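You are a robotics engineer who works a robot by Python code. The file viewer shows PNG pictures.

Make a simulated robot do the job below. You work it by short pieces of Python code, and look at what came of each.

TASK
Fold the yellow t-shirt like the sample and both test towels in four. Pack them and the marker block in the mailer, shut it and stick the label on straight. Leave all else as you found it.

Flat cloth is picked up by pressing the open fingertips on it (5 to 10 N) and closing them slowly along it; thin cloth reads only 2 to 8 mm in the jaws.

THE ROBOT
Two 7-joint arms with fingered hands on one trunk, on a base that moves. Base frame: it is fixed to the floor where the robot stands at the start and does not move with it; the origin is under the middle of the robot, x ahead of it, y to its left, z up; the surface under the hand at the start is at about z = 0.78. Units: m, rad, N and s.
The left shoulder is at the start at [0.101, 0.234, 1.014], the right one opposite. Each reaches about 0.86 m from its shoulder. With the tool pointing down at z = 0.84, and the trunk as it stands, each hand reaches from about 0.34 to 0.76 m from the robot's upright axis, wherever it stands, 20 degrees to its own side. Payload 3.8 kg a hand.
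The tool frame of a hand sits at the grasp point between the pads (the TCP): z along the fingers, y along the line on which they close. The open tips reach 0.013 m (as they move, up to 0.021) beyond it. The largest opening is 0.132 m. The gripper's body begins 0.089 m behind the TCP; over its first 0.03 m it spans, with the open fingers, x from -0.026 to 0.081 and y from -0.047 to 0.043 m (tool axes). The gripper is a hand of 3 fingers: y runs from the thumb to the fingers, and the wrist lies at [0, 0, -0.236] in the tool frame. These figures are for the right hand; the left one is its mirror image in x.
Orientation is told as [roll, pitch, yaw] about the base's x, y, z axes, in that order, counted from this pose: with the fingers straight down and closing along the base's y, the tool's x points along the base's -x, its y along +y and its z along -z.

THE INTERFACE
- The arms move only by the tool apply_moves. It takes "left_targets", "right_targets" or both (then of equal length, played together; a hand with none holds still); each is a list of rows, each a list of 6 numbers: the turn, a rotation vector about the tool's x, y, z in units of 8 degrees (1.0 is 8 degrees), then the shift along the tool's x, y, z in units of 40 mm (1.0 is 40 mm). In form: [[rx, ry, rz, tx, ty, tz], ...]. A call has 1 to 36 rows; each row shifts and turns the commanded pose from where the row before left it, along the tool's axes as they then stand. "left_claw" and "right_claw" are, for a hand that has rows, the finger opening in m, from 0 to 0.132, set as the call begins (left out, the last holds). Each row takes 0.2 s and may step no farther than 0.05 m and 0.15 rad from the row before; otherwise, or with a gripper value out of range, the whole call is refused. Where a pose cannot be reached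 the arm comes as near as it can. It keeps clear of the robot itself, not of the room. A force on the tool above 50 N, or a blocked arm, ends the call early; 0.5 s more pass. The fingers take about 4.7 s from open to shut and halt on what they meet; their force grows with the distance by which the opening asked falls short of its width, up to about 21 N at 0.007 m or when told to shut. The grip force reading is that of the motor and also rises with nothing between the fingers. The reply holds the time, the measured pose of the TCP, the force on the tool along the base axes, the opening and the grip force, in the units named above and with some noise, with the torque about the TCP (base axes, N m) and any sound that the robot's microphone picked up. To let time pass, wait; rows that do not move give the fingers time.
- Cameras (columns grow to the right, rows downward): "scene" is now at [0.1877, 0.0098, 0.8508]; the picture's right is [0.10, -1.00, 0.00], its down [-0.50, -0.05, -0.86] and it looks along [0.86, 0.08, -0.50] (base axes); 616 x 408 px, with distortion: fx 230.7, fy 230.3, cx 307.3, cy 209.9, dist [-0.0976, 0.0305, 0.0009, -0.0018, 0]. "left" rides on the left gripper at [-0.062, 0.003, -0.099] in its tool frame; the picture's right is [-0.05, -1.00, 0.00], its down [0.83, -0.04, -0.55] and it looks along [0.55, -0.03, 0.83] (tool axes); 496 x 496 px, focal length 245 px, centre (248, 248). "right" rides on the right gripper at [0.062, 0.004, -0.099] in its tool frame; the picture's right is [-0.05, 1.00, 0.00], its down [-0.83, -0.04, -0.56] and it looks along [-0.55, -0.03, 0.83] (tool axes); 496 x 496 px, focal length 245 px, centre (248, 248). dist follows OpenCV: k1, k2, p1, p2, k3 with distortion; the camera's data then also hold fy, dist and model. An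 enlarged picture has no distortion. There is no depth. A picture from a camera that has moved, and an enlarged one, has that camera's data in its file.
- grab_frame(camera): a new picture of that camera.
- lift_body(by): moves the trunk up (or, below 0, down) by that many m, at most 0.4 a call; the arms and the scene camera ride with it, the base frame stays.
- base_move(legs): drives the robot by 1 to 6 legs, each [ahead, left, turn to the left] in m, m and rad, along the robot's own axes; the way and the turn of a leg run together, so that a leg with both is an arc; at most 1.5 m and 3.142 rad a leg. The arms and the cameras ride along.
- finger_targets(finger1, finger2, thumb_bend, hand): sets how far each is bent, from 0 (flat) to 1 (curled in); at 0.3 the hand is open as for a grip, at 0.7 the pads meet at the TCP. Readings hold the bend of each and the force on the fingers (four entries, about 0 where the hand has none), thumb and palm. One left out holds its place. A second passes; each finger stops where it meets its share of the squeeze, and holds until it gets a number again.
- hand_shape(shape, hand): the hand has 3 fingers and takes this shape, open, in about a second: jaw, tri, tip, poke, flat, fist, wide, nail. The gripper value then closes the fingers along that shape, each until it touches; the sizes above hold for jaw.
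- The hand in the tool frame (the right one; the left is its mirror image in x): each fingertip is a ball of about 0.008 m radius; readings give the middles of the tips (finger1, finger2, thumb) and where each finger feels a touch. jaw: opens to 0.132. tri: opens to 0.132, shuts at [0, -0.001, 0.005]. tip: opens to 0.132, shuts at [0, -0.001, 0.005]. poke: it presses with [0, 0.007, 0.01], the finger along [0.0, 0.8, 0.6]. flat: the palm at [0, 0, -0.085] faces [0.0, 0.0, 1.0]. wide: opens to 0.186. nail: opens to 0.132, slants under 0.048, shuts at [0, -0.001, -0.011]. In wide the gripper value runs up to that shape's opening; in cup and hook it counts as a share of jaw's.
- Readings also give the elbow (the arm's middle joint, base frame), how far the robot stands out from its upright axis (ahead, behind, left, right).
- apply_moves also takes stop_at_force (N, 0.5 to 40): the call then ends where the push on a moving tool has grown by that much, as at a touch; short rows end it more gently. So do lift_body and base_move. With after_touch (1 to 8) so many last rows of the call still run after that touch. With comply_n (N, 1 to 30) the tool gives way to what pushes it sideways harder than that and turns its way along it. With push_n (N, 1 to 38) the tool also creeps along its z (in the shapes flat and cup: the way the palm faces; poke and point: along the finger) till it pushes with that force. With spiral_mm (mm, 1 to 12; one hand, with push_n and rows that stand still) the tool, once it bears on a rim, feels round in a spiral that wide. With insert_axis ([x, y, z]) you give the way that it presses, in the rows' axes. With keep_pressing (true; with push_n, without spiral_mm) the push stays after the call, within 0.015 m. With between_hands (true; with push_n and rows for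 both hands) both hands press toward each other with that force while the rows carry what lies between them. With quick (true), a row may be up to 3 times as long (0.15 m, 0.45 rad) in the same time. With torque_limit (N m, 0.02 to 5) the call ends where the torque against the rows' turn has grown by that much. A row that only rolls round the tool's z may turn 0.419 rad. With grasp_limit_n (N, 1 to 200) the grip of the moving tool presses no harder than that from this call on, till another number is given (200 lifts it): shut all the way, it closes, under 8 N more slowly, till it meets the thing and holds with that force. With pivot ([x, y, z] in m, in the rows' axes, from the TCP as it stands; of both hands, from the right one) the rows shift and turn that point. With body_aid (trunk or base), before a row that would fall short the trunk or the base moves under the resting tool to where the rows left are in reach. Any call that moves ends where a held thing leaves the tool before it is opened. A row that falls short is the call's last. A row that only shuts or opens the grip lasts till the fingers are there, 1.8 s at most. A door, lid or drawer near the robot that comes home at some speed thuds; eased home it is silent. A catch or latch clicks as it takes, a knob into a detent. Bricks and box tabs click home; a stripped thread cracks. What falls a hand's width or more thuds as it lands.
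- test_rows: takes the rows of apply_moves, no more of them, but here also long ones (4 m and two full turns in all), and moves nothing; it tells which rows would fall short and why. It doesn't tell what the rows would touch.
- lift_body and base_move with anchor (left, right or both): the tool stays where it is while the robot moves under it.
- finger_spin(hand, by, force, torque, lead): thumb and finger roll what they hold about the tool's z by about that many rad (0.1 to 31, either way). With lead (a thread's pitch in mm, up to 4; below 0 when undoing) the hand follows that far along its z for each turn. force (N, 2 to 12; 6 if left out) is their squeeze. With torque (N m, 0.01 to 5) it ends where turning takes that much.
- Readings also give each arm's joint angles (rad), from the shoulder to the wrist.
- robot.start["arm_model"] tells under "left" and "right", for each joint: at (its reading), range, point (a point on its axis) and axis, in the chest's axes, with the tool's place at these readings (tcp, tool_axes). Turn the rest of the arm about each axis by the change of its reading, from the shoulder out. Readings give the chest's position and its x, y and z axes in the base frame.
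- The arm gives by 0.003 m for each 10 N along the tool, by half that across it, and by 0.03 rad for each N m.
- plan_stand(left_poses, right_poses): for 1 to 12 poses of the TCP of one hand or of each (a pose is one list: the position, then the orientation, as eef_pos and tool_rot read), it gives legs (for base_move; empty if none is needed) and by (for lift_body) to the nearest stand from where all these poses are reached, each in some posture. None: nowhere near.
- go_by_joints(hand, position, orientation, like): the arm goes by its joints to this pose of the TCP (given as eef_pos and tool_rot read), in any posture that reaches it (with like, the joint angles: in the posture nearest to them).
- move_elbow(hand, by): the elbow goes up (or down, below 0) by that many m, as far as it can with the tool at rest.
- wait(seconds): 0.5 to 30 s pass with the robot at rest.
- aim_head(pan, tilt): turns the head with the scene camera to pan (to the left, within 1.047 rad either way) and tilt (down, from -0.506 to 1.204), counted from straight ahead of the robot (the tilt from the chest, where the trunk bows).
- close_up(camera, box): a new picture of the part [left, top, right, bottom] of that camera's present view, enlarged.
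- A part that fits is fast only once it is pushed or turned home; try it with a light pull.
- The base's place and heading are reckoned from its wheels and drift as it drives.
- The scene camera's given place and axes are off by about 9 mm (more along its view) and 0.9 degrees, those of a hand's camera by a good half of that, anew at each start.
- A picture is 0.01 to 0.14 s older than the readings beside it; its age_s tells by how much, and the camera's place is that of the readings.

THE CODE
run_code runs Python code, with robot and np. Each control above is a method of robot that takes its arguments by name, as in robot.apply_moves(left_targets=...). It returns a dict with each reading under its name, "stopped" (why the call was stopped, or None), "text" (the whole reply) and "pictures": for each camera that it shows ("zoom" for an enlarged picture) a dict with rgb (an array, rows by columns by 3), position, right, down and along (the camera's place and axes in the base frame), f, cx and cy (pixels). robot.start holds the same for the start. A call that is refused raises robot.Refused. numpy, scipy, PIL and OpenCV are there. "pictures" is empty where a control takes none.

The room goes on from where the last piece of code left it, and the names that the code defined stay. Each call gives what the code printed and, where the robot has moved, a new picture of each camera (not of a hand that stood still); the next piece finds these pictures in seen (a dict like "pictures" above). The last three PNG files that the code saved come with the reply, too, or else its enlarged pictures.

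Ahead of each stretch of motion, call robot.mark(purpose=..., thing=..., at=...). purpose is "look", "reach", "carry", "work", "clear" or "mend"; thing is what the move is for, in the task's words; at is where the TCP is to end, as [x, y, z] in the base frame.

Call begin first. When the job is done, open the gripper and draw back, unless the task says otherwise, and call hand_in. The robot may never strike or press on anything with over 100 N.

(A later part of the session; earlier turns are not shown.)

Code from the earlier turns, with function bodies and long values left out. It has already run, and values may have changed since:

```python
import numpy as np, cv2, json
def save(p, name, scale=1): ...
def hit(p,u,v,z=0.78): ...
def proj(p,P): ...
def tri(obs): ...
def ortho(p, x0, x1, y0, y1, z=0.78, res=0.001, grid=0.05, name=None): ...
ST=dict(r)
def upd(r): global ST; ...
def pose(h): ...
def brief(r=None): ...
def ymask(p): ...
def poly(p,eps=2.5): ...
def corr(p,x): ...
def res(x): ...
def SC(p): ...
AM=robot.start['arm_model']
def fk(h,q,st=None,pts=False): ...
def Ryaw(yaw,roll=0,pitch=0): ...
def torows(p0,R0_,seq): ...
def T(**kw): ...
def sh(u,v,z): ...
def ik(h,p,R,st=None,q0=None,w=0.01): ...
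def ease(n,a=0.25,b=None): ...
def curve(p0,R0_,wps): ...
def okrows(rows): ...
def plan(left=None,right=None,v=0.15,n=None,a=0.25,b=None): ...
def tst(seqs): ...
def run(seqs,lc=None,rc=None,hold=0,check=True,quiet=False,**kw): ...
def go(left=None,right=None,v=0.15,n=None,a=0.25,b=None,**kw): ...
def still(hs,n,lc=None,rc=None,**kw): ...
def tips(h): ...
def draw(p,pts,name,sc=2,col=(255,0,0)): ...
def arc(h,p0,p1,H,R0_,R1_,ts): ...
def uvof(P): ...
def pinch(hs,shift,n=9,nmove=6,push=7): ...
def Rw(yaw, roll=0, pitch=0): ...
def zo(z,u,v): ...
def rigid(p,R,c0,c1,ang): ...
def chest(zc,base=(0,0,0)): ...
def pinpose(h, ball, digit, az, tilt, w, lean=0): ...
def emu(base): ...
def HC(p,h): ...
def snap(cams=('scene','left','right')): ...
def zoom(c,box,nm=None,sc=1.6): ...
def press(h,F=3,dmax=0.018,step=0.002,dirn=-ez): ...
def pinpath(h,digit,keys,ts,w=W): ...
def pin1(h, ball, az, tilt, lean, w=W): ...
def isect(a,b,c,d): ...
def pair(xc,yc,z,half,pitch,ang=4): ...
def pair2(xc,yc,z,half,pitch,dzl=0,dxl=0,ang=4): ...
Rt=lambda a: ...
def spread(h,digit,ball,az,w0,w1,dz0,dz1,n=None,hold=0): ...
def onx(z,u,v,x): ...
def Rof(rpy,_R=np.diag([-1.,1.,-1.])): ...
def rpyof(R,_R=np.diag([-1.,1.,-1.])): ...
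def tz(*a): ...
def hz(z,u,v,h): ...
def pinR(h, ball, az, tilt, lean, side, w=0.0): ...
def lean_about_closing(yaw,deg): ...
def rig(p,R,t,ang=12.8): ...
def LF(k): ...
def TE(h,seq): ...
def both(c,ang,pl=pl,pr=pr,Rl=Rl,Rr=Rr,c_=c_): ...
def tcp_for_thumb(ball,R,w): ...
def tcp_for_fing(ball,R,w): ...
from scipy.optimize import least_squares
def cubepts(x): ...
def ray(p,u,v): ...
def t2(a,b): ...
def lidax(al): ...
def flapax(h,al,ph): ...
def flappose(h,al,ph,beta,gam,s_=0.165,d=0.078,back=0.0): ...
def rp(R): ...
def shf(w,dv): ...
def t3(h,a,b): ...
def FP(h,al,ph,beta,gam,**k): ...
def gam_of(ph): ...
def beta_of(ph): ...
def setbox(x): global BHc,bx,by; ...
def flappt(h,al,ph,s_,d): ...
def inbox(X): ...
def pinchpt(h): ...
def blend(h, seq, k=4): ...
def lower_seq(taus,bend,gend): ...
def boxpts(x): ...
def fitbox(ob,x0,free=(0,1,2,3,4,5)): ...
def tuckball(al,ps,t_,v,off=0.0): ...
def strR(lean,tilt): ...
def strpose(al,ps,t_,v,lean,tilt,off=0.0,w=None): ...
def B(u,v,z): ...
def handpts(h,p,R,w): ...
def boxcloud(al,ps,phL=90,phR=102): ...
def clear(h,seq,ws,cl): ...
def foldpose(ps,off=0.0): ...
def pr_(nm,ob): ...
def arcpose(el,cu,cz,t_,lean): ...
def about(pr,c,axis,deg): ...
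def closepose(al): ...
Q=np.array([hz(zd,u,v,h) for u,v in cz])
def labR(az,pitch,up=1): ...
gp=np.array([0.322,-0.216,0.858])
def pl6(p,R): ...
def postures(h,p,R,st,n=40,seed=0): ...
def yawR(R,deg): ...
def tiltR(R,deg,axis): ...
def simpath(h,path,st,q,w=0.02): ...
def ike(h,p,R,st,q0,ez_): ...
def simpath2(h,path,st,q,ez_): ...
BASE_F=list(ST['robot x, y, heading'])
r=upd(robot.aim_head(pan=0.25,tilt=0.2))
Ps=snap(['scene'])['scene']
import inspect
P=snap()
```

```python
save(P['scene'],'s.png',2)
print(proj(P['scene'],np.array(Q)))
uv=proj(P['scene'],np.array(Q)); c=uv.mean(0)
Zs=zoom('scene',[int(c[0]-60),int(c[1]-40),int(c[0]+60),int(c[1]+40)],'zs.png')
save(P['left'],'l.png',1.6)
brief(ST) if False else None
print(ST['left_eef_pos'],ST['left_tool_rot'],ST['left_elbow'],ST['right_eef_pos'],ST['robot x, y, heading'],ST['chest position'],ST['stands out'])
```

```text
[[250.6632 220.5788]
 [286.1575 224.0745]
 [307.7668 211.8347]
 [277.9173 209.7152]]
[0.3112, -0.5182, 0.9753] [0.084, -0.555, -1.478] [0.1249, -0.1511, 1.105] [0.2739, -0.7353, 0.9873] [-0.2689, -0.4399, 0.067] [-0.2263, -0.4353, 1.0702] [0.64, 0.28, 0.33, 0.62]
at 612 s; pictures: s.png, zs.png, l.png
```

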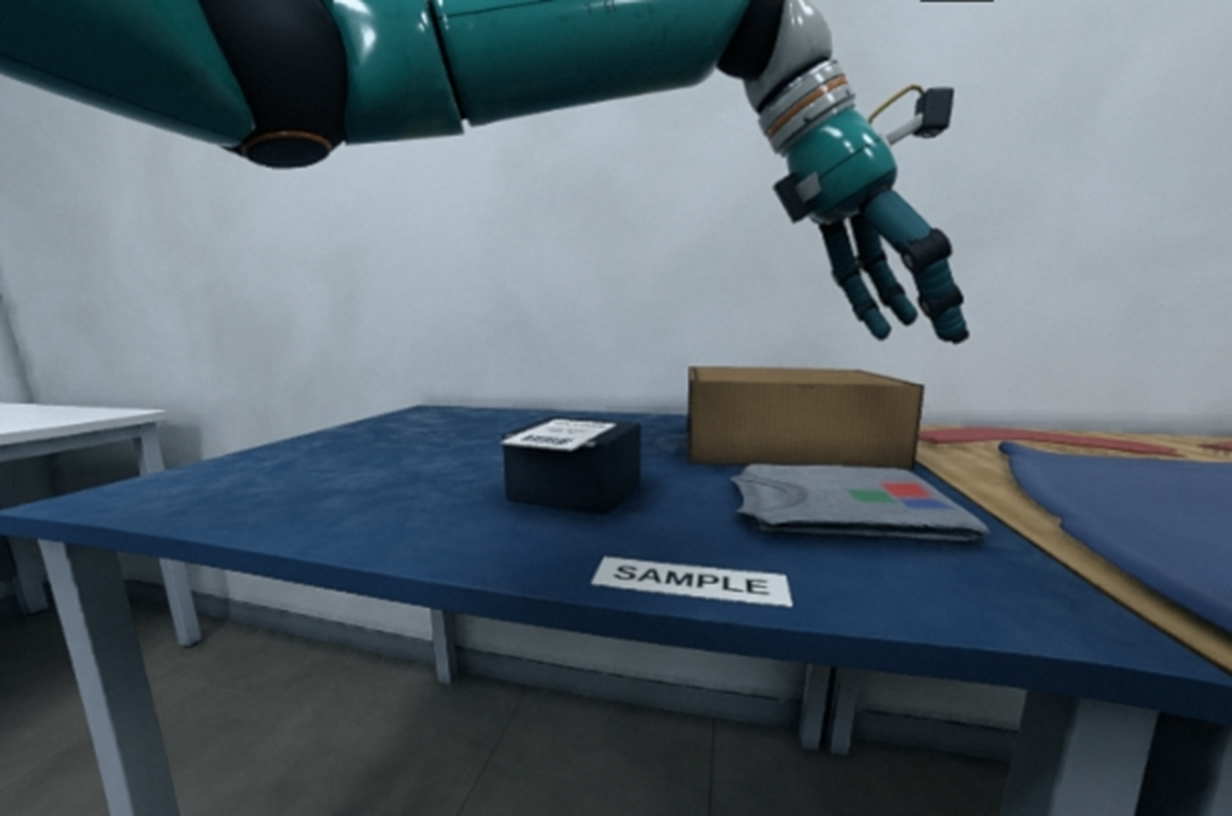

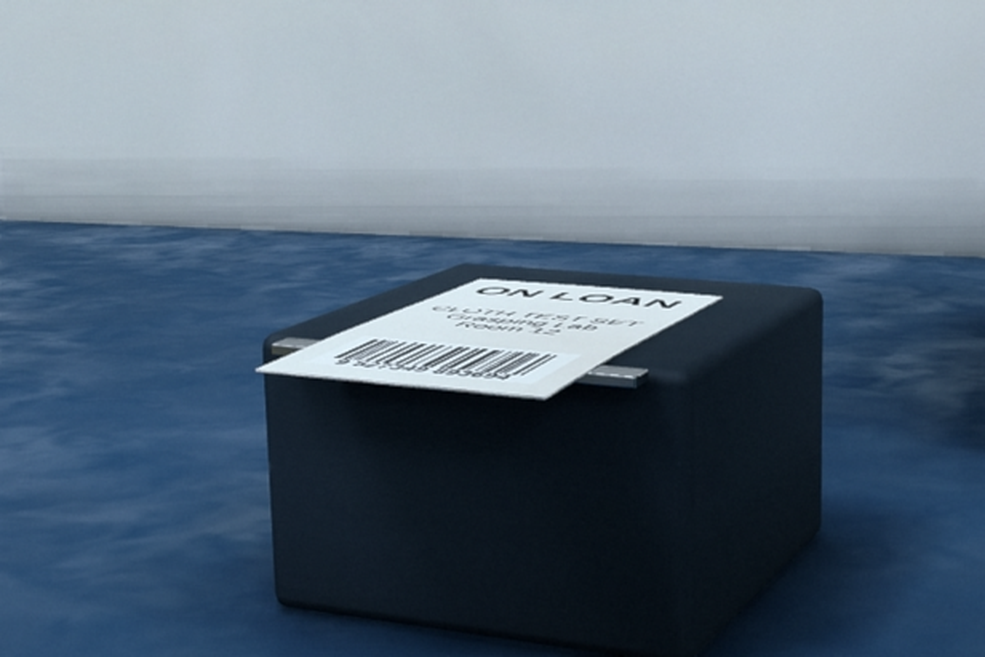

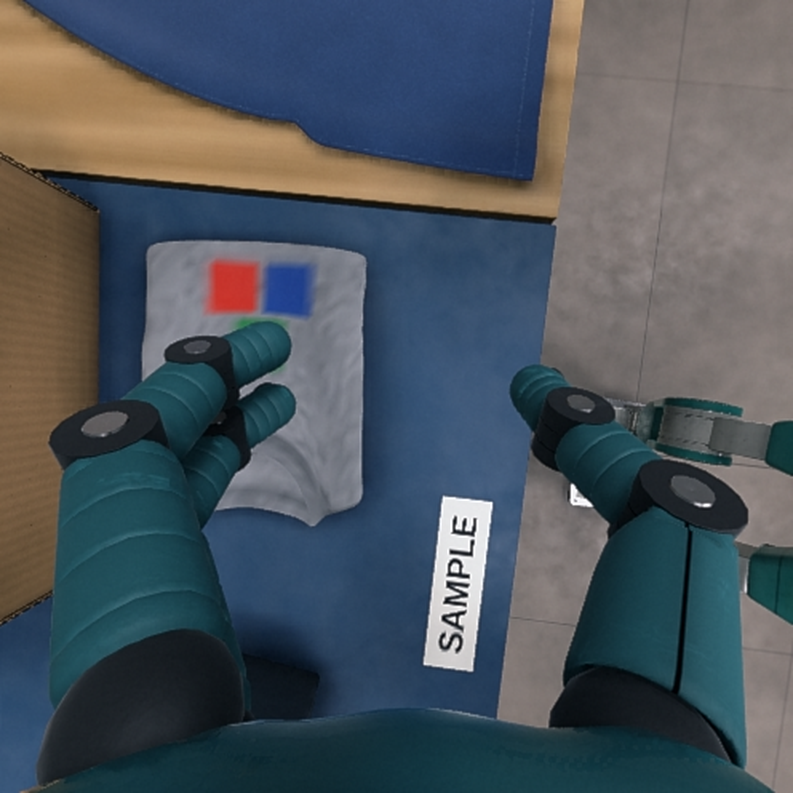

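```python
Rg=labR(-14,12,-1)
pa=np.array([0.268,-0.213,0.875])
q0=np.array(ST['left_joint angles'])
like=np.array([1.19,1.45,-1.26,2.37,-0.45,-0.97,-1.30])
q1,ep,Pj=ike('left',pa,Rg,ST,like,1.03)
print(q1.round(2),ep,Pj[3].round(3),Pj[5].round(3))
print(np.array(AM['left']['range']))
for t in np.linspace(0,1,11):
    q=q0+(q1-q0)*t
    a,Bm,Pj=fk('left',q,ST,True)
    hp=handpts('left',a,Bm,0.073)
    print(round(t,1),a.round(3),'z',Bm[:,2].round(2),'minz',hp[:,2].min().round(3),'maxx',hp[:,0].max().round(3),'elbow',Pj[3].round(2),'wr',Pj[5].round(2))
print(np.degrees(rpyof(Rg)))
```

```text
[ 1.2   1.45 -1.23  2.39 -0.41 -0.98 -1.32] 4.2013390995449695e-08 [-0.068  0.099  1.03 ] [ 0.044 -0.157  0.924]
[[-1.1519  2.9671]
 [-0.4014  2.5656]
 [-2.5656  2.5656]
 [ 0.0349  2.5133]
 [-2.8623  2.8623]
 [-2.0071  2.0071]
 [-3.002   3.002 ]]
0.0 [ 0.311 -0.518  0.975] z [ 0.13 -0.51 -0.85] minz 0.965 maxx 0.362 elbow [ 0.12 -0.15  1.11] wr [ 0.28 -0.4   1.18]
0.1 [ 0.303 -0.527  0.969] z [ 0.11 -0.68 -0.73] minz 0.953 maxx 0.355 elbow [ 0.12 -0.12  1.09] wr [ 0.28 -0.37  1.14]
0.2 [ 0.296 -0.527  0.969] z [ 0.11 -0.81 -0.58] minz 0.946 maxx 0.347 elbow [ 0.11 -0.09  1.07] wr [ 0.27 -0.34  1.11]
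0.3 [ 0.291 -0.519  0.973] z [ 0.15 -0.9  -0.42] minz 0.943 maxx 0.34 elbow [ 0.1  -0.06  1.05] wr [ 0.26 -0.31  1.07]
0.4 [ 0.29  -0.502  0.977] z [ 0.23 -0.94 -0.27] minz 0.94 maxx 0.335 elbow [ 0.08 -0.03  1.04] wr [ 0.24 -0.28  1.04]
0.5 [ 0.294 -0.474  0.978] z [ 0.34 -0.93 -0.14] minz 0.933 maxx 0.333 elbow [0.06 0.   1.03] wr [ 0.21 -0.25  1.01]
0.6 [ 0.299 -0.437  0.972] z [ 0.48 -0.88 -0.05] minz 0.919 maxx 0.332 elbow [0.03 0.03 1.02] wr [ 0.19 -0.23  0.98]
0.7 [ 0.304 -0.391  0.959] z [ 0.63 -0.77 -0.01] minz 0.9 maxx 0.329 elbow [0.01 0.05 1.02] wr [ 0.15 -0.21  0.96]
0.8 [ 0.303 -0.337  0.937] z [ 0.78 -0.63 -0.03] minz 0.878 maxx 0.32 elbow [-0.02  0.07  1.02] wr [ 0.12 -0.19  0.94]
0.9 [ 0.292 -0.277  0.907] z [ 0.89 -0.45 -0.1 ] minz 0.852 maxx 0.3 elbow [-0.04  0.09  1.02] wr [ 0.08 -0.17  0.93]
1.0 [ 0.268 -0.213  0.875] z [ 0.95 -0.24 -0.21] minz 0.824 maxx 0.282 elbow [-0.07  0.1   1.03] wr [ 0.04 -0.16  0.92]
[-78.   0.  76.]
at 612 s; pictures: none, as the robot has not moved
```

```python
Rg=labR(-14,10,-1)
pa=np.array([0.262,-0.202,0.868])
q1,ep,Pj=ike('left',pa,Rg,ST,like,1.03)
print(q1.round(2),ep,Pj[3].round(3),Pj[5].round(3))
for t in (0.7,0.8,0.85,0.9,0.95,1):
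    q=q0+(q1-q0)*t
    a,Bm,Pj=fk('left',q,ST,True); hp=handpts('left',a,Bm,0.073)
    print(t,a.round(3),hp[:,2].min().round(3),hp[:,0].max().round(3))
robot.mark(purpose='reach',thing='label',at=[0.322,-0.216,0.858])
try:
    r=upd(robot.go_by_joints(hand='left',position=pa.tolist(),orientation=list(map(float,rpyof(Rg))),like=q1.tolist()))
    brief(r); print(ST['left_joint angles'],ST['left_elbow'],ST['chest position'])
except robot.Refused as e: print('refused',e)
```

```text
[ 1.16  1.47 -1.26  2.38 -0.54 -0.97 -1.24] 5.7153418582352505e-08 [-0.077  0.103  1.03 ] [ 0.036 -0.146  0.909]
0.7 [ 0.302 -0.38   0.939] 0.882 0.328
0.8 [ 0.299 -0.326  0.92 ] 0.861 0.316
0.85 [ 0.294 -0.297  0.908] 0.85 0.307
0.9 [ 0.287 -0.266  0.895] 0.839 0.295
0.95 [ 0.276 -0.234  0.881] 0.828 0.285
1 [ 0.262 -0.202  0.868] 0.816 0.274
t=615.9 stop=None base=[-0.2689, -0.44, 0.067] chest=[-0.2266, -0.4352, 1.0708]
 l p=[0.2614, -0.2019, 0.8681] rpy=[-80.    0.   75.8] F=[-0.1, -0.3, 0.7] w=0.0727 g=0.0 ff=[0.0, 0.0, 0.1, 0.0, 0.0, 0.1] q=[1.141, 1.473, -1.236, 2.375, -0.545, -0.963, -1.244]
 r p=[0.2739, -0.7353, 0.9873] rpy=[ 43.4 -50.9   9.6] F=[-0.1, 0.0, -0.1] w=0.0217 g=0.0 ff=[0.0, 0.1, 0.1, 0.1, 0.1, 0.1] q=[-0.691, 1.848, 1.009, 1.742, -0.251, 0.749, 0.73]
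[1.141, 1.473, -1.236, 2.375, -0.545, -0.963, -1.244] [-0.0801, 0.1041, 1.029] [-0.2266, -0.4352, 1.0708]
at 616 s; pictures: scene, left
```

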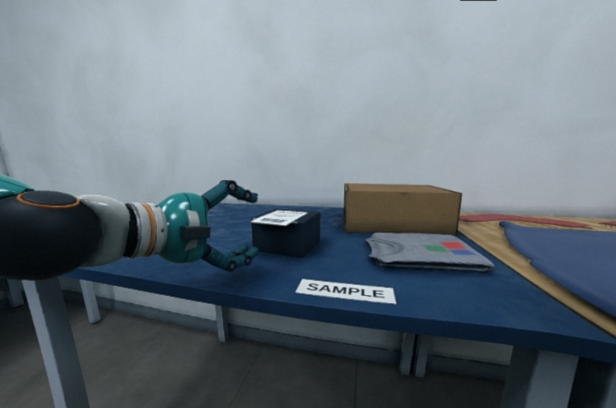

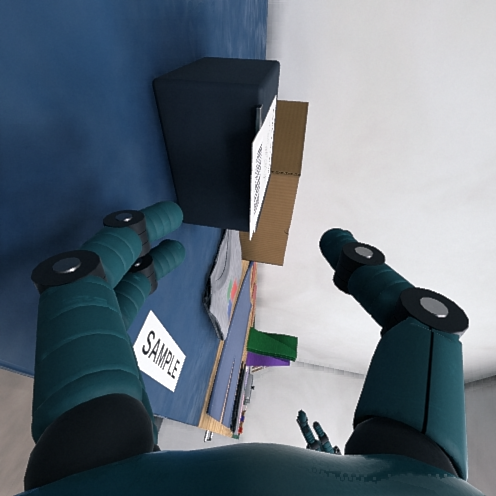

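```python
Zl=zoom('left',[185,80,345,240+10],'zl.png')
Zs=zoom('scene',[215,175,335,265],'zs.png')
print(Zl['rgb'].shape,Zs['rgb'].shape)
print(proj(Zl,np.array(Q))*1.6)
print(proj(Zs,np.array(Q))*1.6)
print(Zl['position'],Zs['position'])
print(tips('left'))
print(proj(Zs,tips('left'))*1.6)
```

```text
(496, 496, 3) (411, 616, 3)
[[304.1091 269.6733]
 [298.5253 752.4006]
 [393.6931 413.5754]
 [419.9259  31.2859]]
[[321.2064 335.1047]
 [577.0182 360.1703]
 [731.7563 271.5504]
 [517.9453 256.177 ]]
[ 0.1822 -0.116   0.8802] [-0.066  -0.4103  0.9607]
[[ 0.2623 -0.1892  0.8236]
 [ 0.2563 -0.2129  0.8231]
 [ 0.2733 -0.2051  0.9121]]
[[260.062  515.1438]
 [334.0808 535.6298]
 [323.3046 146.9772]]
at 616 s; pictures: zl.png, zs.png
```

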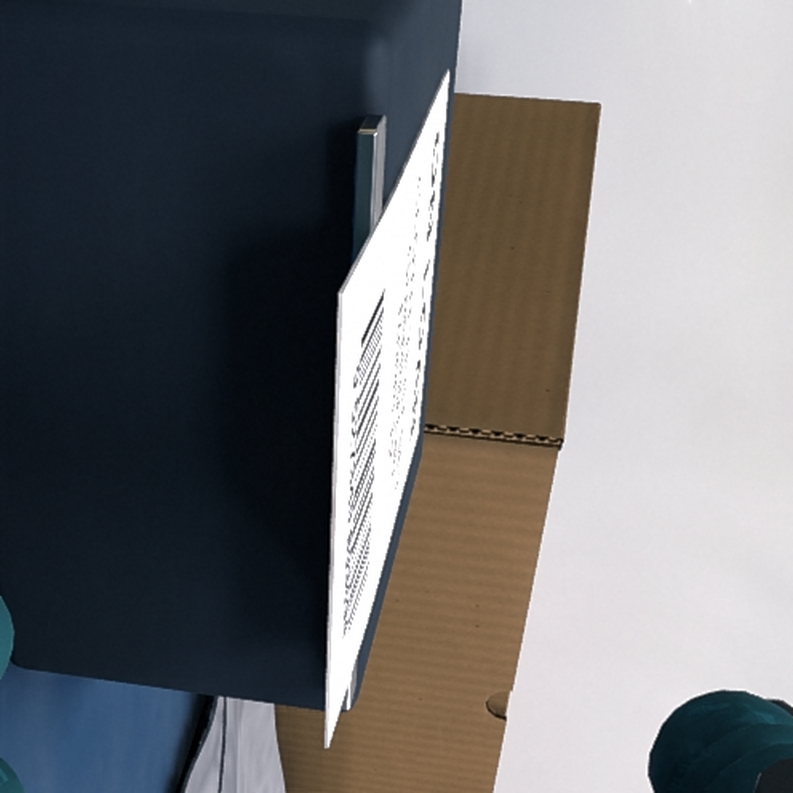

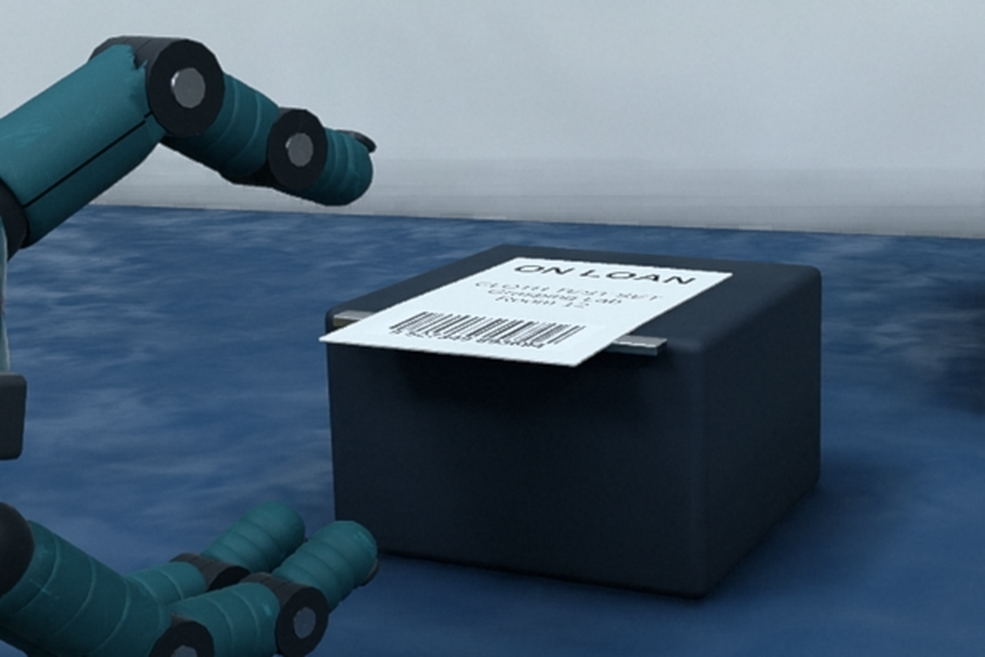

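```python
Zs2=dict(Zs)
tp=tips('left'); obs=np.array([[272,535],[346,552],[340,172]])
def ff_(d):
    z=dict(Zs); z['position']=np.array(Zs['position'])+d[0]*np.array(Zs['right'])+d[1]*np.array(Zs['down'])
    return (proj(z,tp)*1.6-obs).ravel()
o=least_squares(ff_,[0,0]); print(o.x,o.fun.round(1))
Zs2['position']=np.array(Zs['position'])+o.x[0]*np.array(Zs['right'])+o.x[1]*np.array(Zs['down'])
LS=[(320,339),(579,365),(733,273),(517,257)]; LL=[(341,293),(327,746),(423,452),(448,70)]
for a,b in zip(LS,LL): print(tz((Zs2,*a),(Zl,*b)))
# peel plate left end front top
print(tz((Zs2,335,317),(Zl,375,133)))
def fr(x):
    c=x[:3];a=x[3];u=np.array([np.cos(a),np.sin(a),0]);v=np.array([-np.sin(a),np.cos(a),0]);L,Wd=x[4],x[5]
    C=np.array([c+v*Wd/2,c-v*Wd/2,c-v*Wd/2+u*L,c+v*Wd/2+u*L]);return C
def res(x):
    C=fr(x);return np.concatenate([(proj(Zs2,C)*1.6-np.array(LS)).ravel(),(proj(Zl,C)*1.6-np.array(LL)).ravel()])
o=least_squares(res,[0.314,-0.213,0.858,-0.05,0.116,0.076]);print(o.x.round(4),np.degrees(o.x[3]),o.fun.round(0)); QL=fr(o.x);print(QL.round(4))
```

```text
[-0.0032 -0.0048] [ 1.3  0.1  1.8  4.3 -3.1 -4.4]
(array([ 0.311 , -0.1749,  0.8598]), [0.24014743138321254, 0.40815688623512564])
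(array([ 0.3108, -0.2495,  0.8587]), [1.4874459119722934, 2.1805156713043483])
(array([ 0.4158, -0.2581,  0.8625]), [1.5170677128373713, 1.9552850768388061])
(array([ 0.4211, -0.1824,  0.8616]), [0.24505109276986306, 0.5743431570076472])
(array([ 0.3345, -0.1656,  0.8599]), [0.1310888192025379, 0.1549537802882385])
[ 0.3113 -0.2127  0.8602 -0.0655  0.1082  0.0742] -3.7510764284003515 [  8.  -4.  -3.  -6.  -3.   4.   2.   4.   6.  -4.   3.  11. -12.  -8.
  -7.   1.]
[[ 0.3137 -0.1757  0.8602]
 [ 0.3088 -0.2497  0.8602]
 [ 0.4168 -0.2567  0.8602]
 [ 0.4217 -0.1827  0.8602]]
at 616 s; pictures: none, as the robot has not moved
```

```python
qn=np.array(ST['left_joint angles'])
for az,pt in ((-14,10),(-10,8),(-6,6),(-4,4)):
    q,ep,Pj=ike('left',np.array([0.317,-0.212,0.86]),labR(az,pt,-1),ST,qn,1.03)
    print(az,pt,q.round(2),round(ep,4),Pj[3].round(2),Pj[5].round(2))
    for pl_ in (18,28):
        stF=chest(1.07,BASE_F)
        q2,ep,Pj=ike('left',np.array([0.63,-0.456,0.93]),labR(az+11.7,pl_,-1),stF,q,1.05)
        print('    place',pl_,q2.round(2),round(ep,4),Pj[3].round(2),Pj[5].round(2))
```

```text
-14 10 [ 1.37  1.37 -1.4   2.19 -0.5  -0.92 -1.19] 0.0 [-0.04  0.08  1.03] [ 0.09 -0.16  0.9 ]
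    place 18 [ 1.91  0.52 -1.45  1.88  0.21 -1.63 -1.4 ] 0.0 [ 0.42 -0.15  1.05] [ 0.41 -0.45  1.  ]
    place 28 [ 1.9   0.53 -1.32  1.84  0.4  -1.6  -1.53] 0.0 [ 0.42 -0.15  1.05] [ 0.42 -0.45  1.04]
-10 8 [ 1.44  1.33 -1.51  2.2  -0.52 -1.07 -1.15] 0.0 [-0.02  0.07  1.03] [ 0.09 -0.17  0.89]
    place 18 [ 1.93  0.48 -1.46  1.83  0.23 -1.69 -1.37] 0.0 [ 0.42 -0.17  1.05] [ 0.41 -0.46  1.  ]
    place 28 [ 1.91  0.49 -1.32  1.8   0.41 -1.67 -1.49] 0.0 [ 0.42 -0.16  1.05] [ 0.42 -0.46  1.04]
-6 6 [ 1.51  1.27 -1.61  2.2  -0.53 -1.22 -1.12] 0.0 [-0.    0.06  1.03] [ 0.08 -0.19  0.88]
    place 18 [ 1.94  0.43 -1.46  1.78  0.25 -1.76 -1.35] 0.0 [ 0.42 -0.18  1.05] [ 0.41 -0.48  1.  ]
    place 28 [ 1.92  0.44 -1.32  1.76  0.42 -1.73 -1.46] 0.0 [ 0.42 -0.18  1.05] [ 0.42 -0.48  1.04]
-4 4 [ 1.56  1.24 -1.68  2.18 -0.55 -1.31 -1.08] 0.0 [0.01 0.05 1.03] [ 0.08 -0.2   0.88]
    place 18 [ 1.94  0.41 -1.46  1.76  0.26 -1.78 -1.34] 0.0 [ 0.42 -0.19  1.05] [ 0.41 -0.49  1.  ]
    place 28 [ 1.93  0.42 -1.32  1.73  0.42 -1.76 -1.45] 0.0 [ 0.42 -0.19  1.05] [ 0.42 -0.48  1.04]
at 616 s; pictures: none, as the robot has not moved
```

```python
Rg=labR(-6,5,-1)
gp=np.array([0.3165,-0.2125,0.860])
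seq=plan(left=[(np.array([0.29,-0.209,0.862]),labR(-8,6.5,-1)),(gp,Rg)],n=10,a=0.2,b=0.45)
print(tst(seq))
r=run(seq,lc=0.018,grasp_limit_n=12)
print(ST['left_elbow'],ST['left_fingertips'])
Zl=zoom('left',[180,160,340,320],'zl.png')
Zs=zoom('scene',[215,175,335,265],'zs.png')
```

```text
['every row is in reach']
t=618.2 stop=None base=[-0.2689, -0.44, 0.067] chest=[-0.2262, -0.4353, 1.0694]
 l p=[0.3168, -0.213, 0.8598] rpy=[-84.9  -0.1  84.2] F=[0.1, -0.2, 0.4] w=0.0181 g=0.0 ff=[0.0, 0.0, 0.1, 0.0, 0.1, 0.0] q=[1.208, 1.239, -1.239, 2.192, -0.541, -1.133, -1.304]
 r p=[0.2739, -0.7353, 0.9876] rpy=[ 43.4 -51.    9.6] F=[0.0, 0.1, 0.0] w=0.0217 g=0.0 ff=[0.1, 0.1, 0.0, 0.0, 0.1, 0.1] q=[-0.689, 1.845, 1.016, 1.744, -0.26, 0.75, 0.74]
[-0.0331, 0.069, 0.9769] [[-0.0121, 0.0172, 0.0045], [0.0119, 0.0174, 0.0053], [0.0007, -0.0183, 0.004]]
at 618 s; pictures: scene, left, zl.png, zs.png
```

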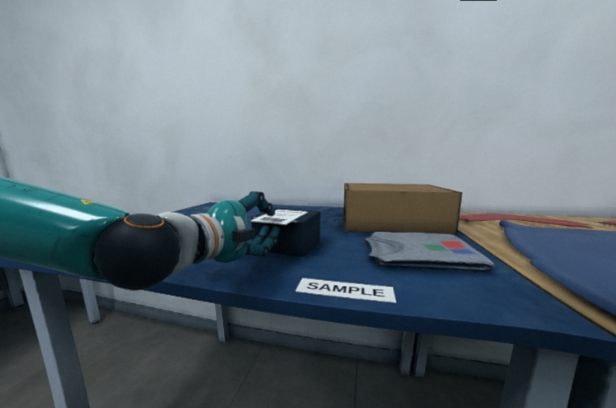

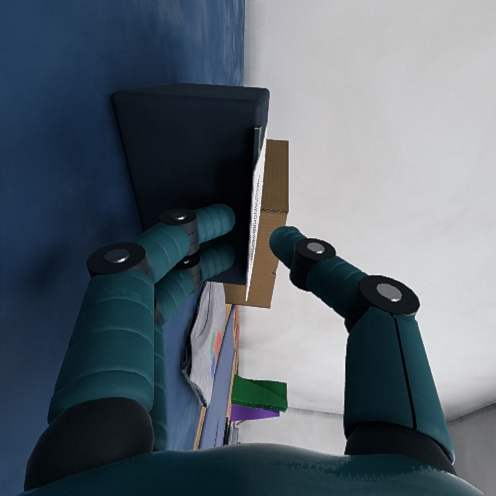

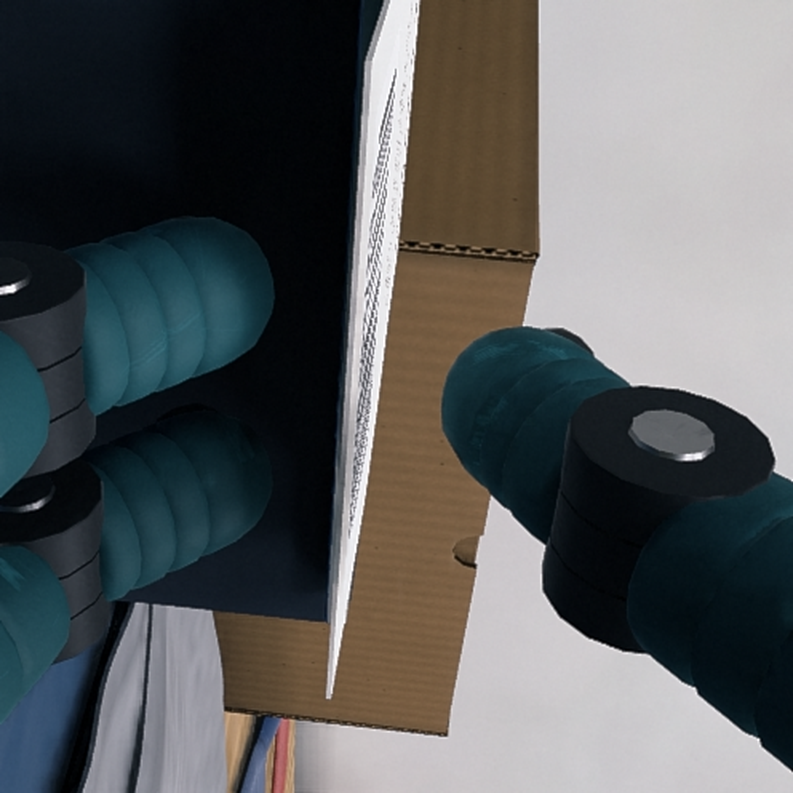

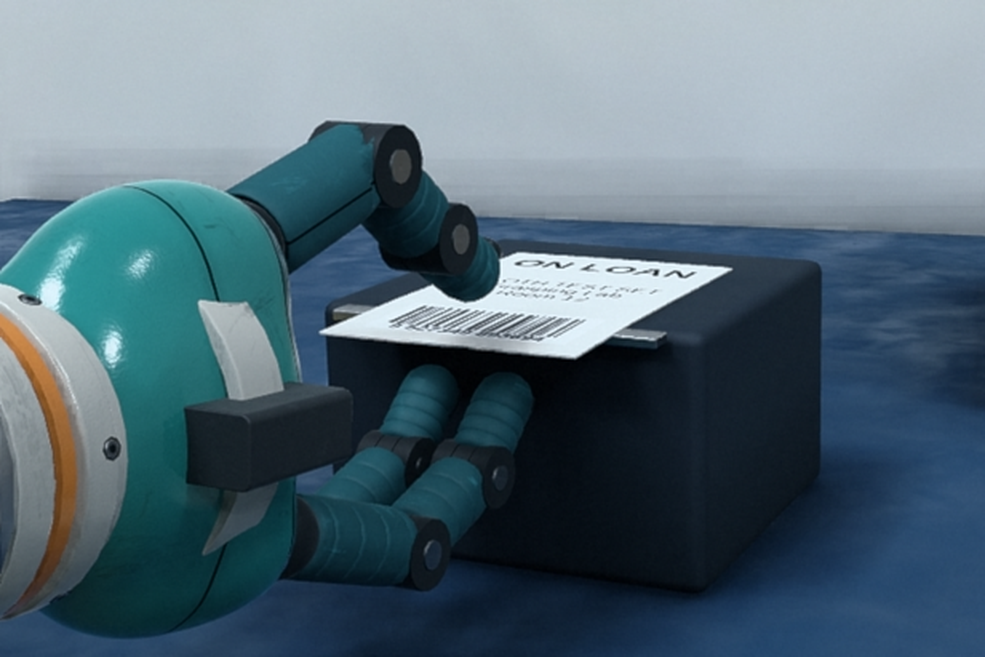

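```python
tp=tips('left'); print(tp)
print(proj(Zl,tp)*1.6, proj(Zl,QL)*1.6)
obs=np.array([[431,390],[505,398],[472,272]])
o=least_squares(ff_,[0,0]); print(o.x,o.fun.round(1))
Zs2=dict(Zs);Zs2['position']=np.array(Zs['position'])+o.x[0]*np.array(Zs['right'])+o.x[1]*np.array(Zs['down'])
a=tz((Zs2,320,333),(Zl,368,62));b=tz((Zs2,576,359),(Zl,329,697));print(a,b)
print(hz(Zs2,320,333,0.8595),hz(Zs2,576,359,0.8595))
print(hz(Zs2,660,336,0.8595),hz(Zs2,335,312,0.8595))
```

```text
[[ 0.321  -0.2012  0.8423]
 [ 0.3193 -0.2252  0.842 ]
 [ 0.3223 -0.2143  0.8777]]
[[176.4614 284.104 ]
 [180.5214 486.4866]
 [535.1054 418.0852]] [[ 379.4469   65.0523]
 [ 334.6615  729.7809]
 [ 389.1641  272.1331]
 [ 425.1099 -176.69  ]]
[-0.0034 -0.0046] [-1.8  2.4  2.9  4.  -1.2 -6.4]
(array([ 0.3114, -0.1746,  0.8594]), [0.31319007468919646, 1.0351275731862908]) (array([ 0.3117, -0.2481,  0.8583]), [2.3605033027829716, 5.356775837353302])
[ 0.3104 -0.1752  0.8595] [ 0.304  -0.2514  0.8595]
[ 0.3325 -0.2635  0.8595] [ 0.3337 -0.166   0.8595]
at 618 s; pictures: none, as the robot has not moved
```

```python
r=still(['left'],5,lc=0.0,grasp_limit_n=12)
print(ST['left_fingertips'],ST.get('left_touch'),ST['left_ft_torque'])
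print(r['text'])
Zl=zoom('left',[180,160,340,320],'zl.png')
Zs=zoom('scene',[215,175,335,265],'zs.png')
```

```text
t=620.0 stop=None base=[-0.2689, -0.44, 0.067] chest=[-0.2262, -0.4353, 1.0694]
 l p=[0.317, -0.2129, 0.8599] rpy=[-84.9  -0.1  84.2] F=[1.0, -0.8, 1.5] w=0.0 g=12.3 ff=[4.7, 4.6, 0.0, 0.0, 10.9, 0.1] q=[1.208, 1.239, -1.237, 2.192, -0.541, -1.133, -1.304]
 r p=[0.2739, -0.7353, 0.9873] rpy=[ 43.4 -51.    9.6] F=[-0.2, 0.1, -0.1] w=0.0217 g=0.1 ff=[0.0, 0.1, 0.1, 0.0, 0.1, 0.0] q=[-0.689, 1.845, 1.016, 1.744, -0.26, 0.75, 0.738]
[[-0.0122, 0.0076, 0.0048], [0.0116, 0.0072, 0.0046], [0.0003, -0.0063, 0.0038]] [[-0.0122, 0.001, 0.0041], [0.0108, 0.0007, 0.0035], [0.0001, -0.0003, 0.0049]] [-0.02, 0.13, 0.07]
clock: 620.0
left_eef_pos: [0.317, -0.2129, 0.8599]
left_tool_rot: [-1.482, -0.001, 1.47]
left_force: [1.0, -0.8, 1.5]
left_mean force: [0.13, -0.44, 0.74]
left_ft_torque: [-0.02, 0.13, 0.07]
left_width: 0.0
left_gripper_force: 12.3
left_shape: jaw
left_bend: [0.71, 0.71, 0.7]
left_finger forces: [4.7, 4.6, 0.0, 0.0, 10.9, 0.1]
left_fingertips: [[-0.0122, 0.0076, 0.0048], [0.0116, 0.0072, 0.0046], [0.0003, -0.0063, 0.0038]]
left_touch: [[-0.0122, 0.001, 0.0041], [0.0108, 0.0007, 0.0035], [0.0001, -0.0003, 0.0049]]
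left_joint angles: [1.208, 1.239, -1.237, 2.192, -0.541, -1.133, -1.304]
left_elbow: [-0.0331, 0.069, 0.9769]
right_eef_pos: [0.2739, -0.7353, 0.9873]
right_tool_rot: [0.758, -0.89, 0.168]
right_force: [-0.2, 0.1, -0.1]
right_mean force: [-0.09, 0.14, -0.03]
right_ft_torque: [0.01, -0.01, -0.03]
right_width: 0.0217
right_gripper_force: 0.1
right_shape: jaw
right_bend: [0.63, 0.63, 0.63]
right_finger forces: [0.0, 0.1, 0.1, 0.0, 0.1, 0.0]
right_fingertips: [[0.0128, 0.019, 0.0062], [-0.0124, 0.0192, 0.0051], [-0.0005, -0.0198, 0.0042]]
right_joint angles: [-0.689, 1.845, 1.016, 1.744, -0.26, 0.75, 0.738]
right_elbow: [-0.119, -0.979, 1.1469]
left joints allow a turn about the tool's z of: [2.443, -5.76]
trunk travel left (down, up): [-0.371, 0.111]
robot x, y, heading: [-0.2689, -0.44, 0.067]
stands out: [0.62, 0.28, 0.56, 0.62]
chest position: [-0.2262, -0.4353, 1.0694]
chest axes: [[0.8873, 0.0555, -0.4579], [-0.0624, 0.9981, 0.0], [0.457, 0.0285, 0.889]]
head pan, tilt: [0.251, 0.202]
stops so far: 4, the hardest at 50 N
at 620 s; pictures: scene, left, zl.png, zs.png
```

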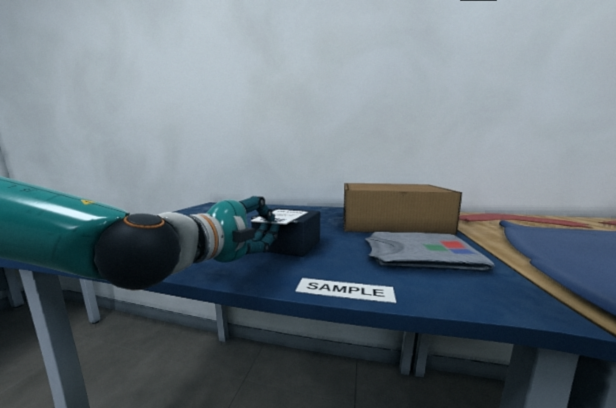

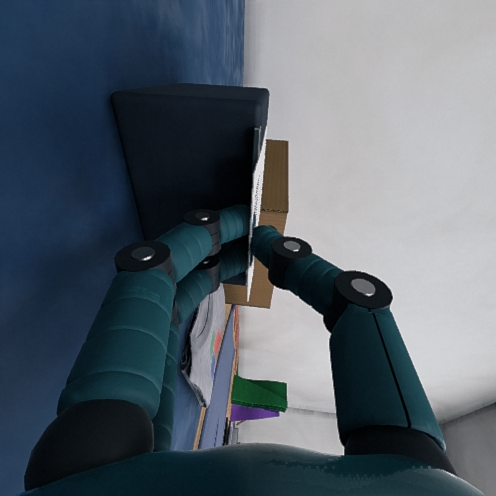

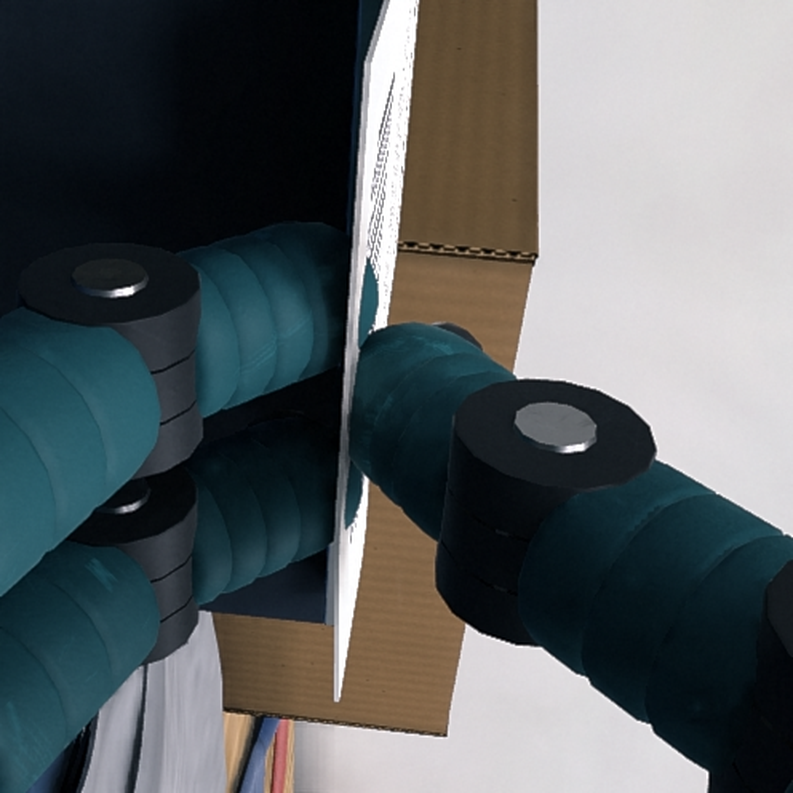

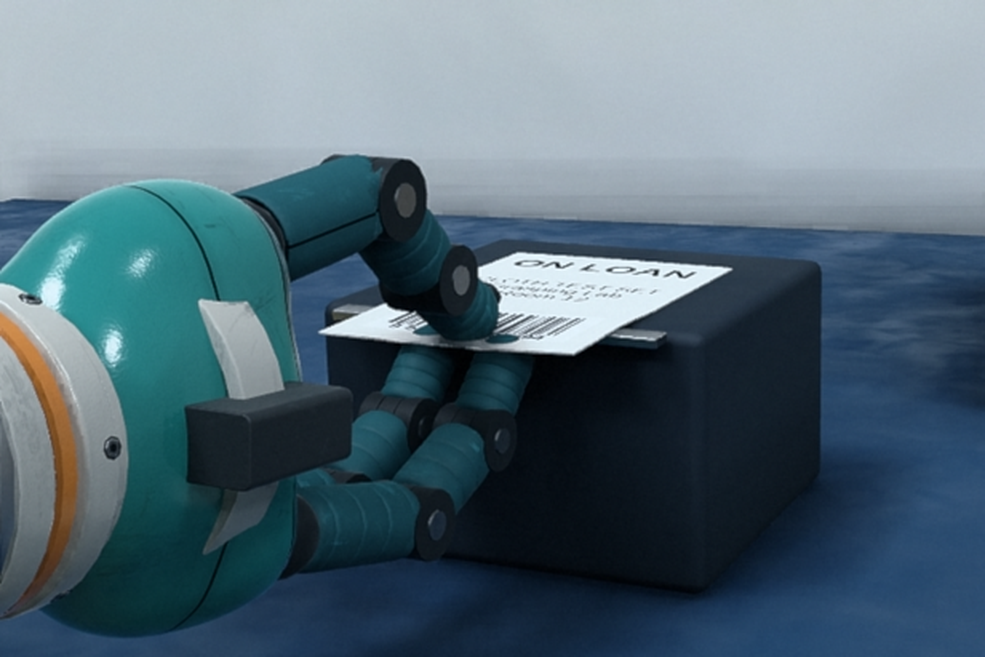

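```python
robot.mark(purpose='carry',thing='label',at=[0.63,-0.456,0.93])
p,R=pose('left'); PG=(p.copy(),R.copy())
seq={'left':[(p+np.array([-0.0006*(i+1),0,0.003*(i+1)]),R) for i in range(7)]}
r=run(seq,stop_at_force=6)
print(ST['left_fingertips'],ST.get('left_touch'),ST['left_ft_torque'])
Zl=zoom('left',[150,120,350,320],'zl.png')
Zs=zoom('scene',[215,165,335,255],'zs.png')
```

```text
t=621.8 stop=None base=[-0.2689, -0.44, 0.067] chest=[-0.2262, -0.4352, 1.0694]
 l p=[0.3123, -0.2134, 0.8799] rpy=[-84.8   0.   84.2] F=[0.3, -0.4, 0.6] w=0.0 g=11.9 ff=[5.3, 5.2, 0.0, 0.0, 10.7, 0.1] q=[1.229, 1.271, -1.218, 2.248, -0.487, -1.15, -1.335]
 r p=[0.2739, -0.7353, 0.9873] rpy=[ 43.4 -51.    9.6] F=[-0.2, 0.1, -0.1] w=0.0217 g=0.1 ff=[0.0, 0.0, 0.0, 0.1, 0.1, 0.0] q=[-0.689, 1.845, 1.016, 1.744, -0.26, 0.75, 0.738]
[[-0.0129, 0.0057, 0.0052], [0.0116, 0.0072, 0.0046], [0.0003, -0.0063, 0.0038]] [[-0.0121, 0.0007, 0.0052], [0.0106, 0.0015, 0.004], [0.0, -0.0003, 0.004]] [-0.01, 0.15, 0.03]
at 622 s; pictures: scene, left, zl.png, zs.png
```

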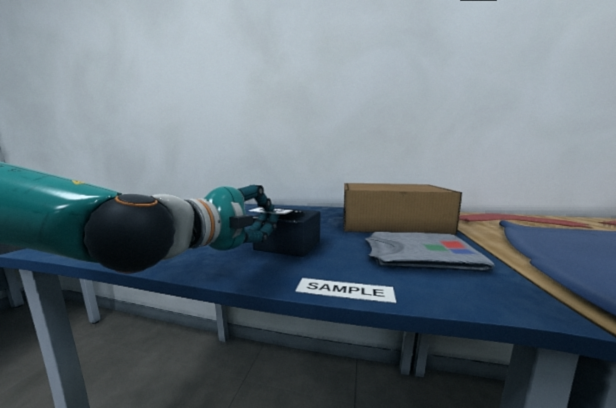

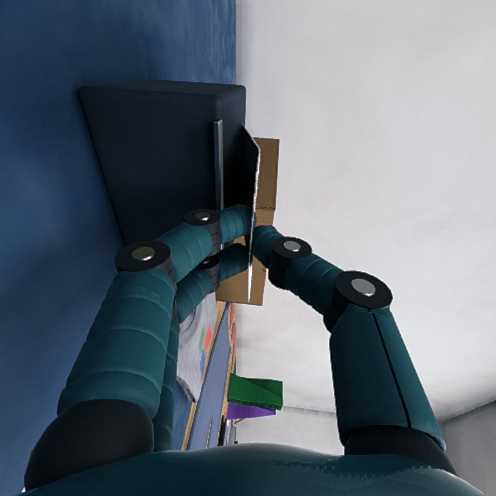

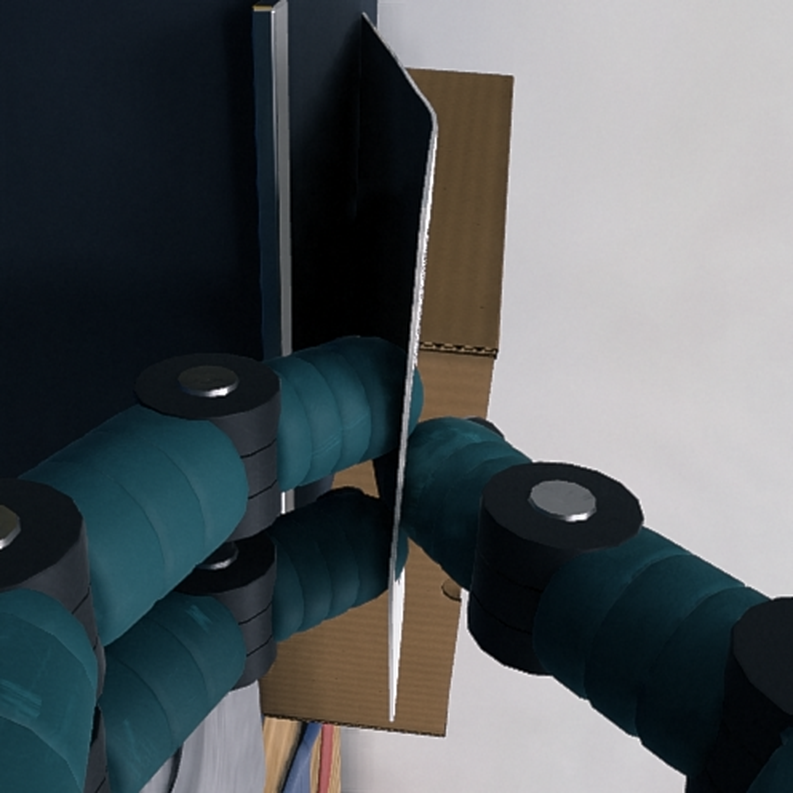

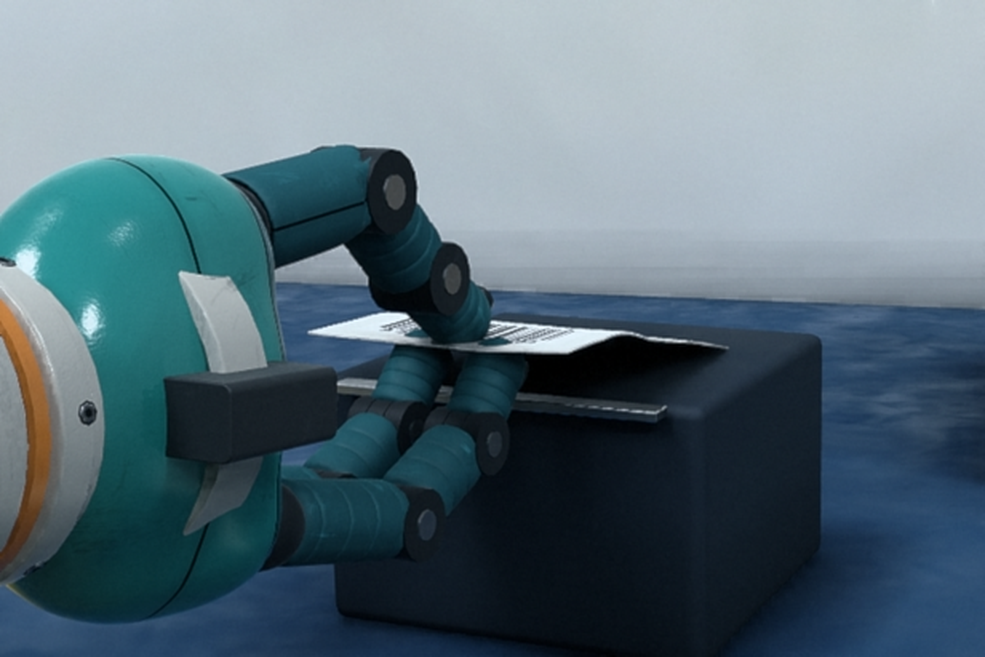

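```python
qn=np.array(ST['left_joint angles']); print(ST['left_elbow'])
p,R=pose('left')
Rc=labR(6,10,-1)
wps=[(np.array([0.308,-0.218,0.935]),labR(-5,6,-1)),(np.array([0.315,-0.29,0.985]),labR(-1,8,-1)),(np.array([0.33,-0.455,1.0]),Rc)]
seq=plan(left=wps,v=0.15)
print(len(seq['left']),tst(seq))
for ez_ in (0.98,1.05):
    print(ez_); simpath2('left',[(p,R)]+wps,ST,qn,ez_)
```

```text
[-0.034, 0.0731, 0.989]
13 ['every row is in reach']
0.98
   [ 0.308 -0.218  0.935] [ 1.14  1.26 -0.92  2.35 -0.26 -1.17 -1.58] elbow [-0.04  0.08  0.98] wrist [ 0.07 -0.2   0.96] 0.0
   [ 0.315 -0.29   0.985] [ 1.43  1.01 -0.99  2.34 -0.08 -1.53 -1.73] elbow [0.04 0.01 0.98] wrist [ 0.08 -0.29  1.02] 0.0
   [ 0.33  -0.455  1.   ] [ 1.72  0.41 -1.11  1.9  -0.13 -1.86 -1.76] elbow [ 0.12 -0.19  0.98] wrist [ 0.1  -0.48  1.04] 0.0
1.05
   [ 0.308 -0.218  0.935] [ 1.52  1.36 -1.38  2.36 -0.3  -1.24 -1.31] elbow [-0.02  0.07  1.05] wrist [ 0.07 -0.2   0.96] 0.0
   [ 0.315 -0.29   0.985] [ 1.7   1.1  -1.31  2.35 -0.02 -1.55 -1.48] elbow [0.05 0.01 1.05] wrist [ 0.08 -0.29  1.02] 0.0
   [ 0.33  -0.455  1.   ] [ 1.93  0.49 -1.33  1.91  0.1  -1.87 -1.49] elbow [ 0.13 -0.18  1.05] wrist [ 0.1  -0.48  1.04] 0.0
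at 622 s; pictures: scene
```

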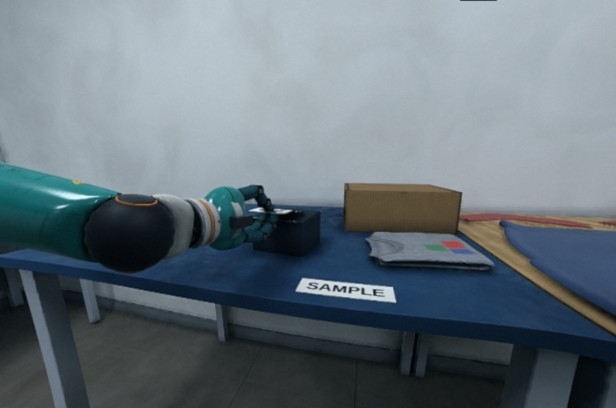

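```python
Rc=labR(5,14,-1)
wps=[(np.array([0.308,-0.218,0.935]),labR(-5,6,-1)),(np.array([0.315,-0.29,0.985]),labR(-1,9,-1)),(np.array([0.33,-0.46,1.0]),Rc)]
seq=plan(left=wps,v=0.13)
r=run(seq)
print(ST['left_elbow'],ST['left_fingertips'],ST.get('left_touch'))
Zl=zoom('left',[120,60,380,320],'zl.png')
```

```text
t=625.2 stop=None base=[-0.2689, -0.4399, 0.067] chest=[-0.2261, -0.4352, 1.0701]
 l p=[0.3291, -0.4602, 1.0008] rpy=[-76.3   0.1  94.8] F=[0.0, -0.2, 0.6] w=0.0 g=11.9 ff=[5.4, 5.3, 0.1, 0.0, 10.7, 0.0] q=[1.815, 0.447, -1.159, 1.904, 0.049, -1.861, -1.67]
 r p=[0.2739, -0.7353, 0.9873] rpy=[ 43.4 -50.9   9.6] F=[-0.2, -0.1, 0.1] w=0.0217 g=0.0 ff=[0.0, 0.0, 0.0, 0.0, 0.0, 0.1] q=[-0.689, 1.845, 1.014, 1.744, -0.258, 0.75, 0.737]
[0.123, -0.184, 1.0129] [[-0.0129, 0.0057, 0.0052], [0.0116, 0.0072, 0.0046], [0.0003, -0.0063, 0.0038]] [[-0.0109, 0.0004, 0.005], [0.011, 0.0015, 0.004], [-0.0003, 0.0, 0.0049]]
at 625 s; pictures: scene, left, zl.png
```

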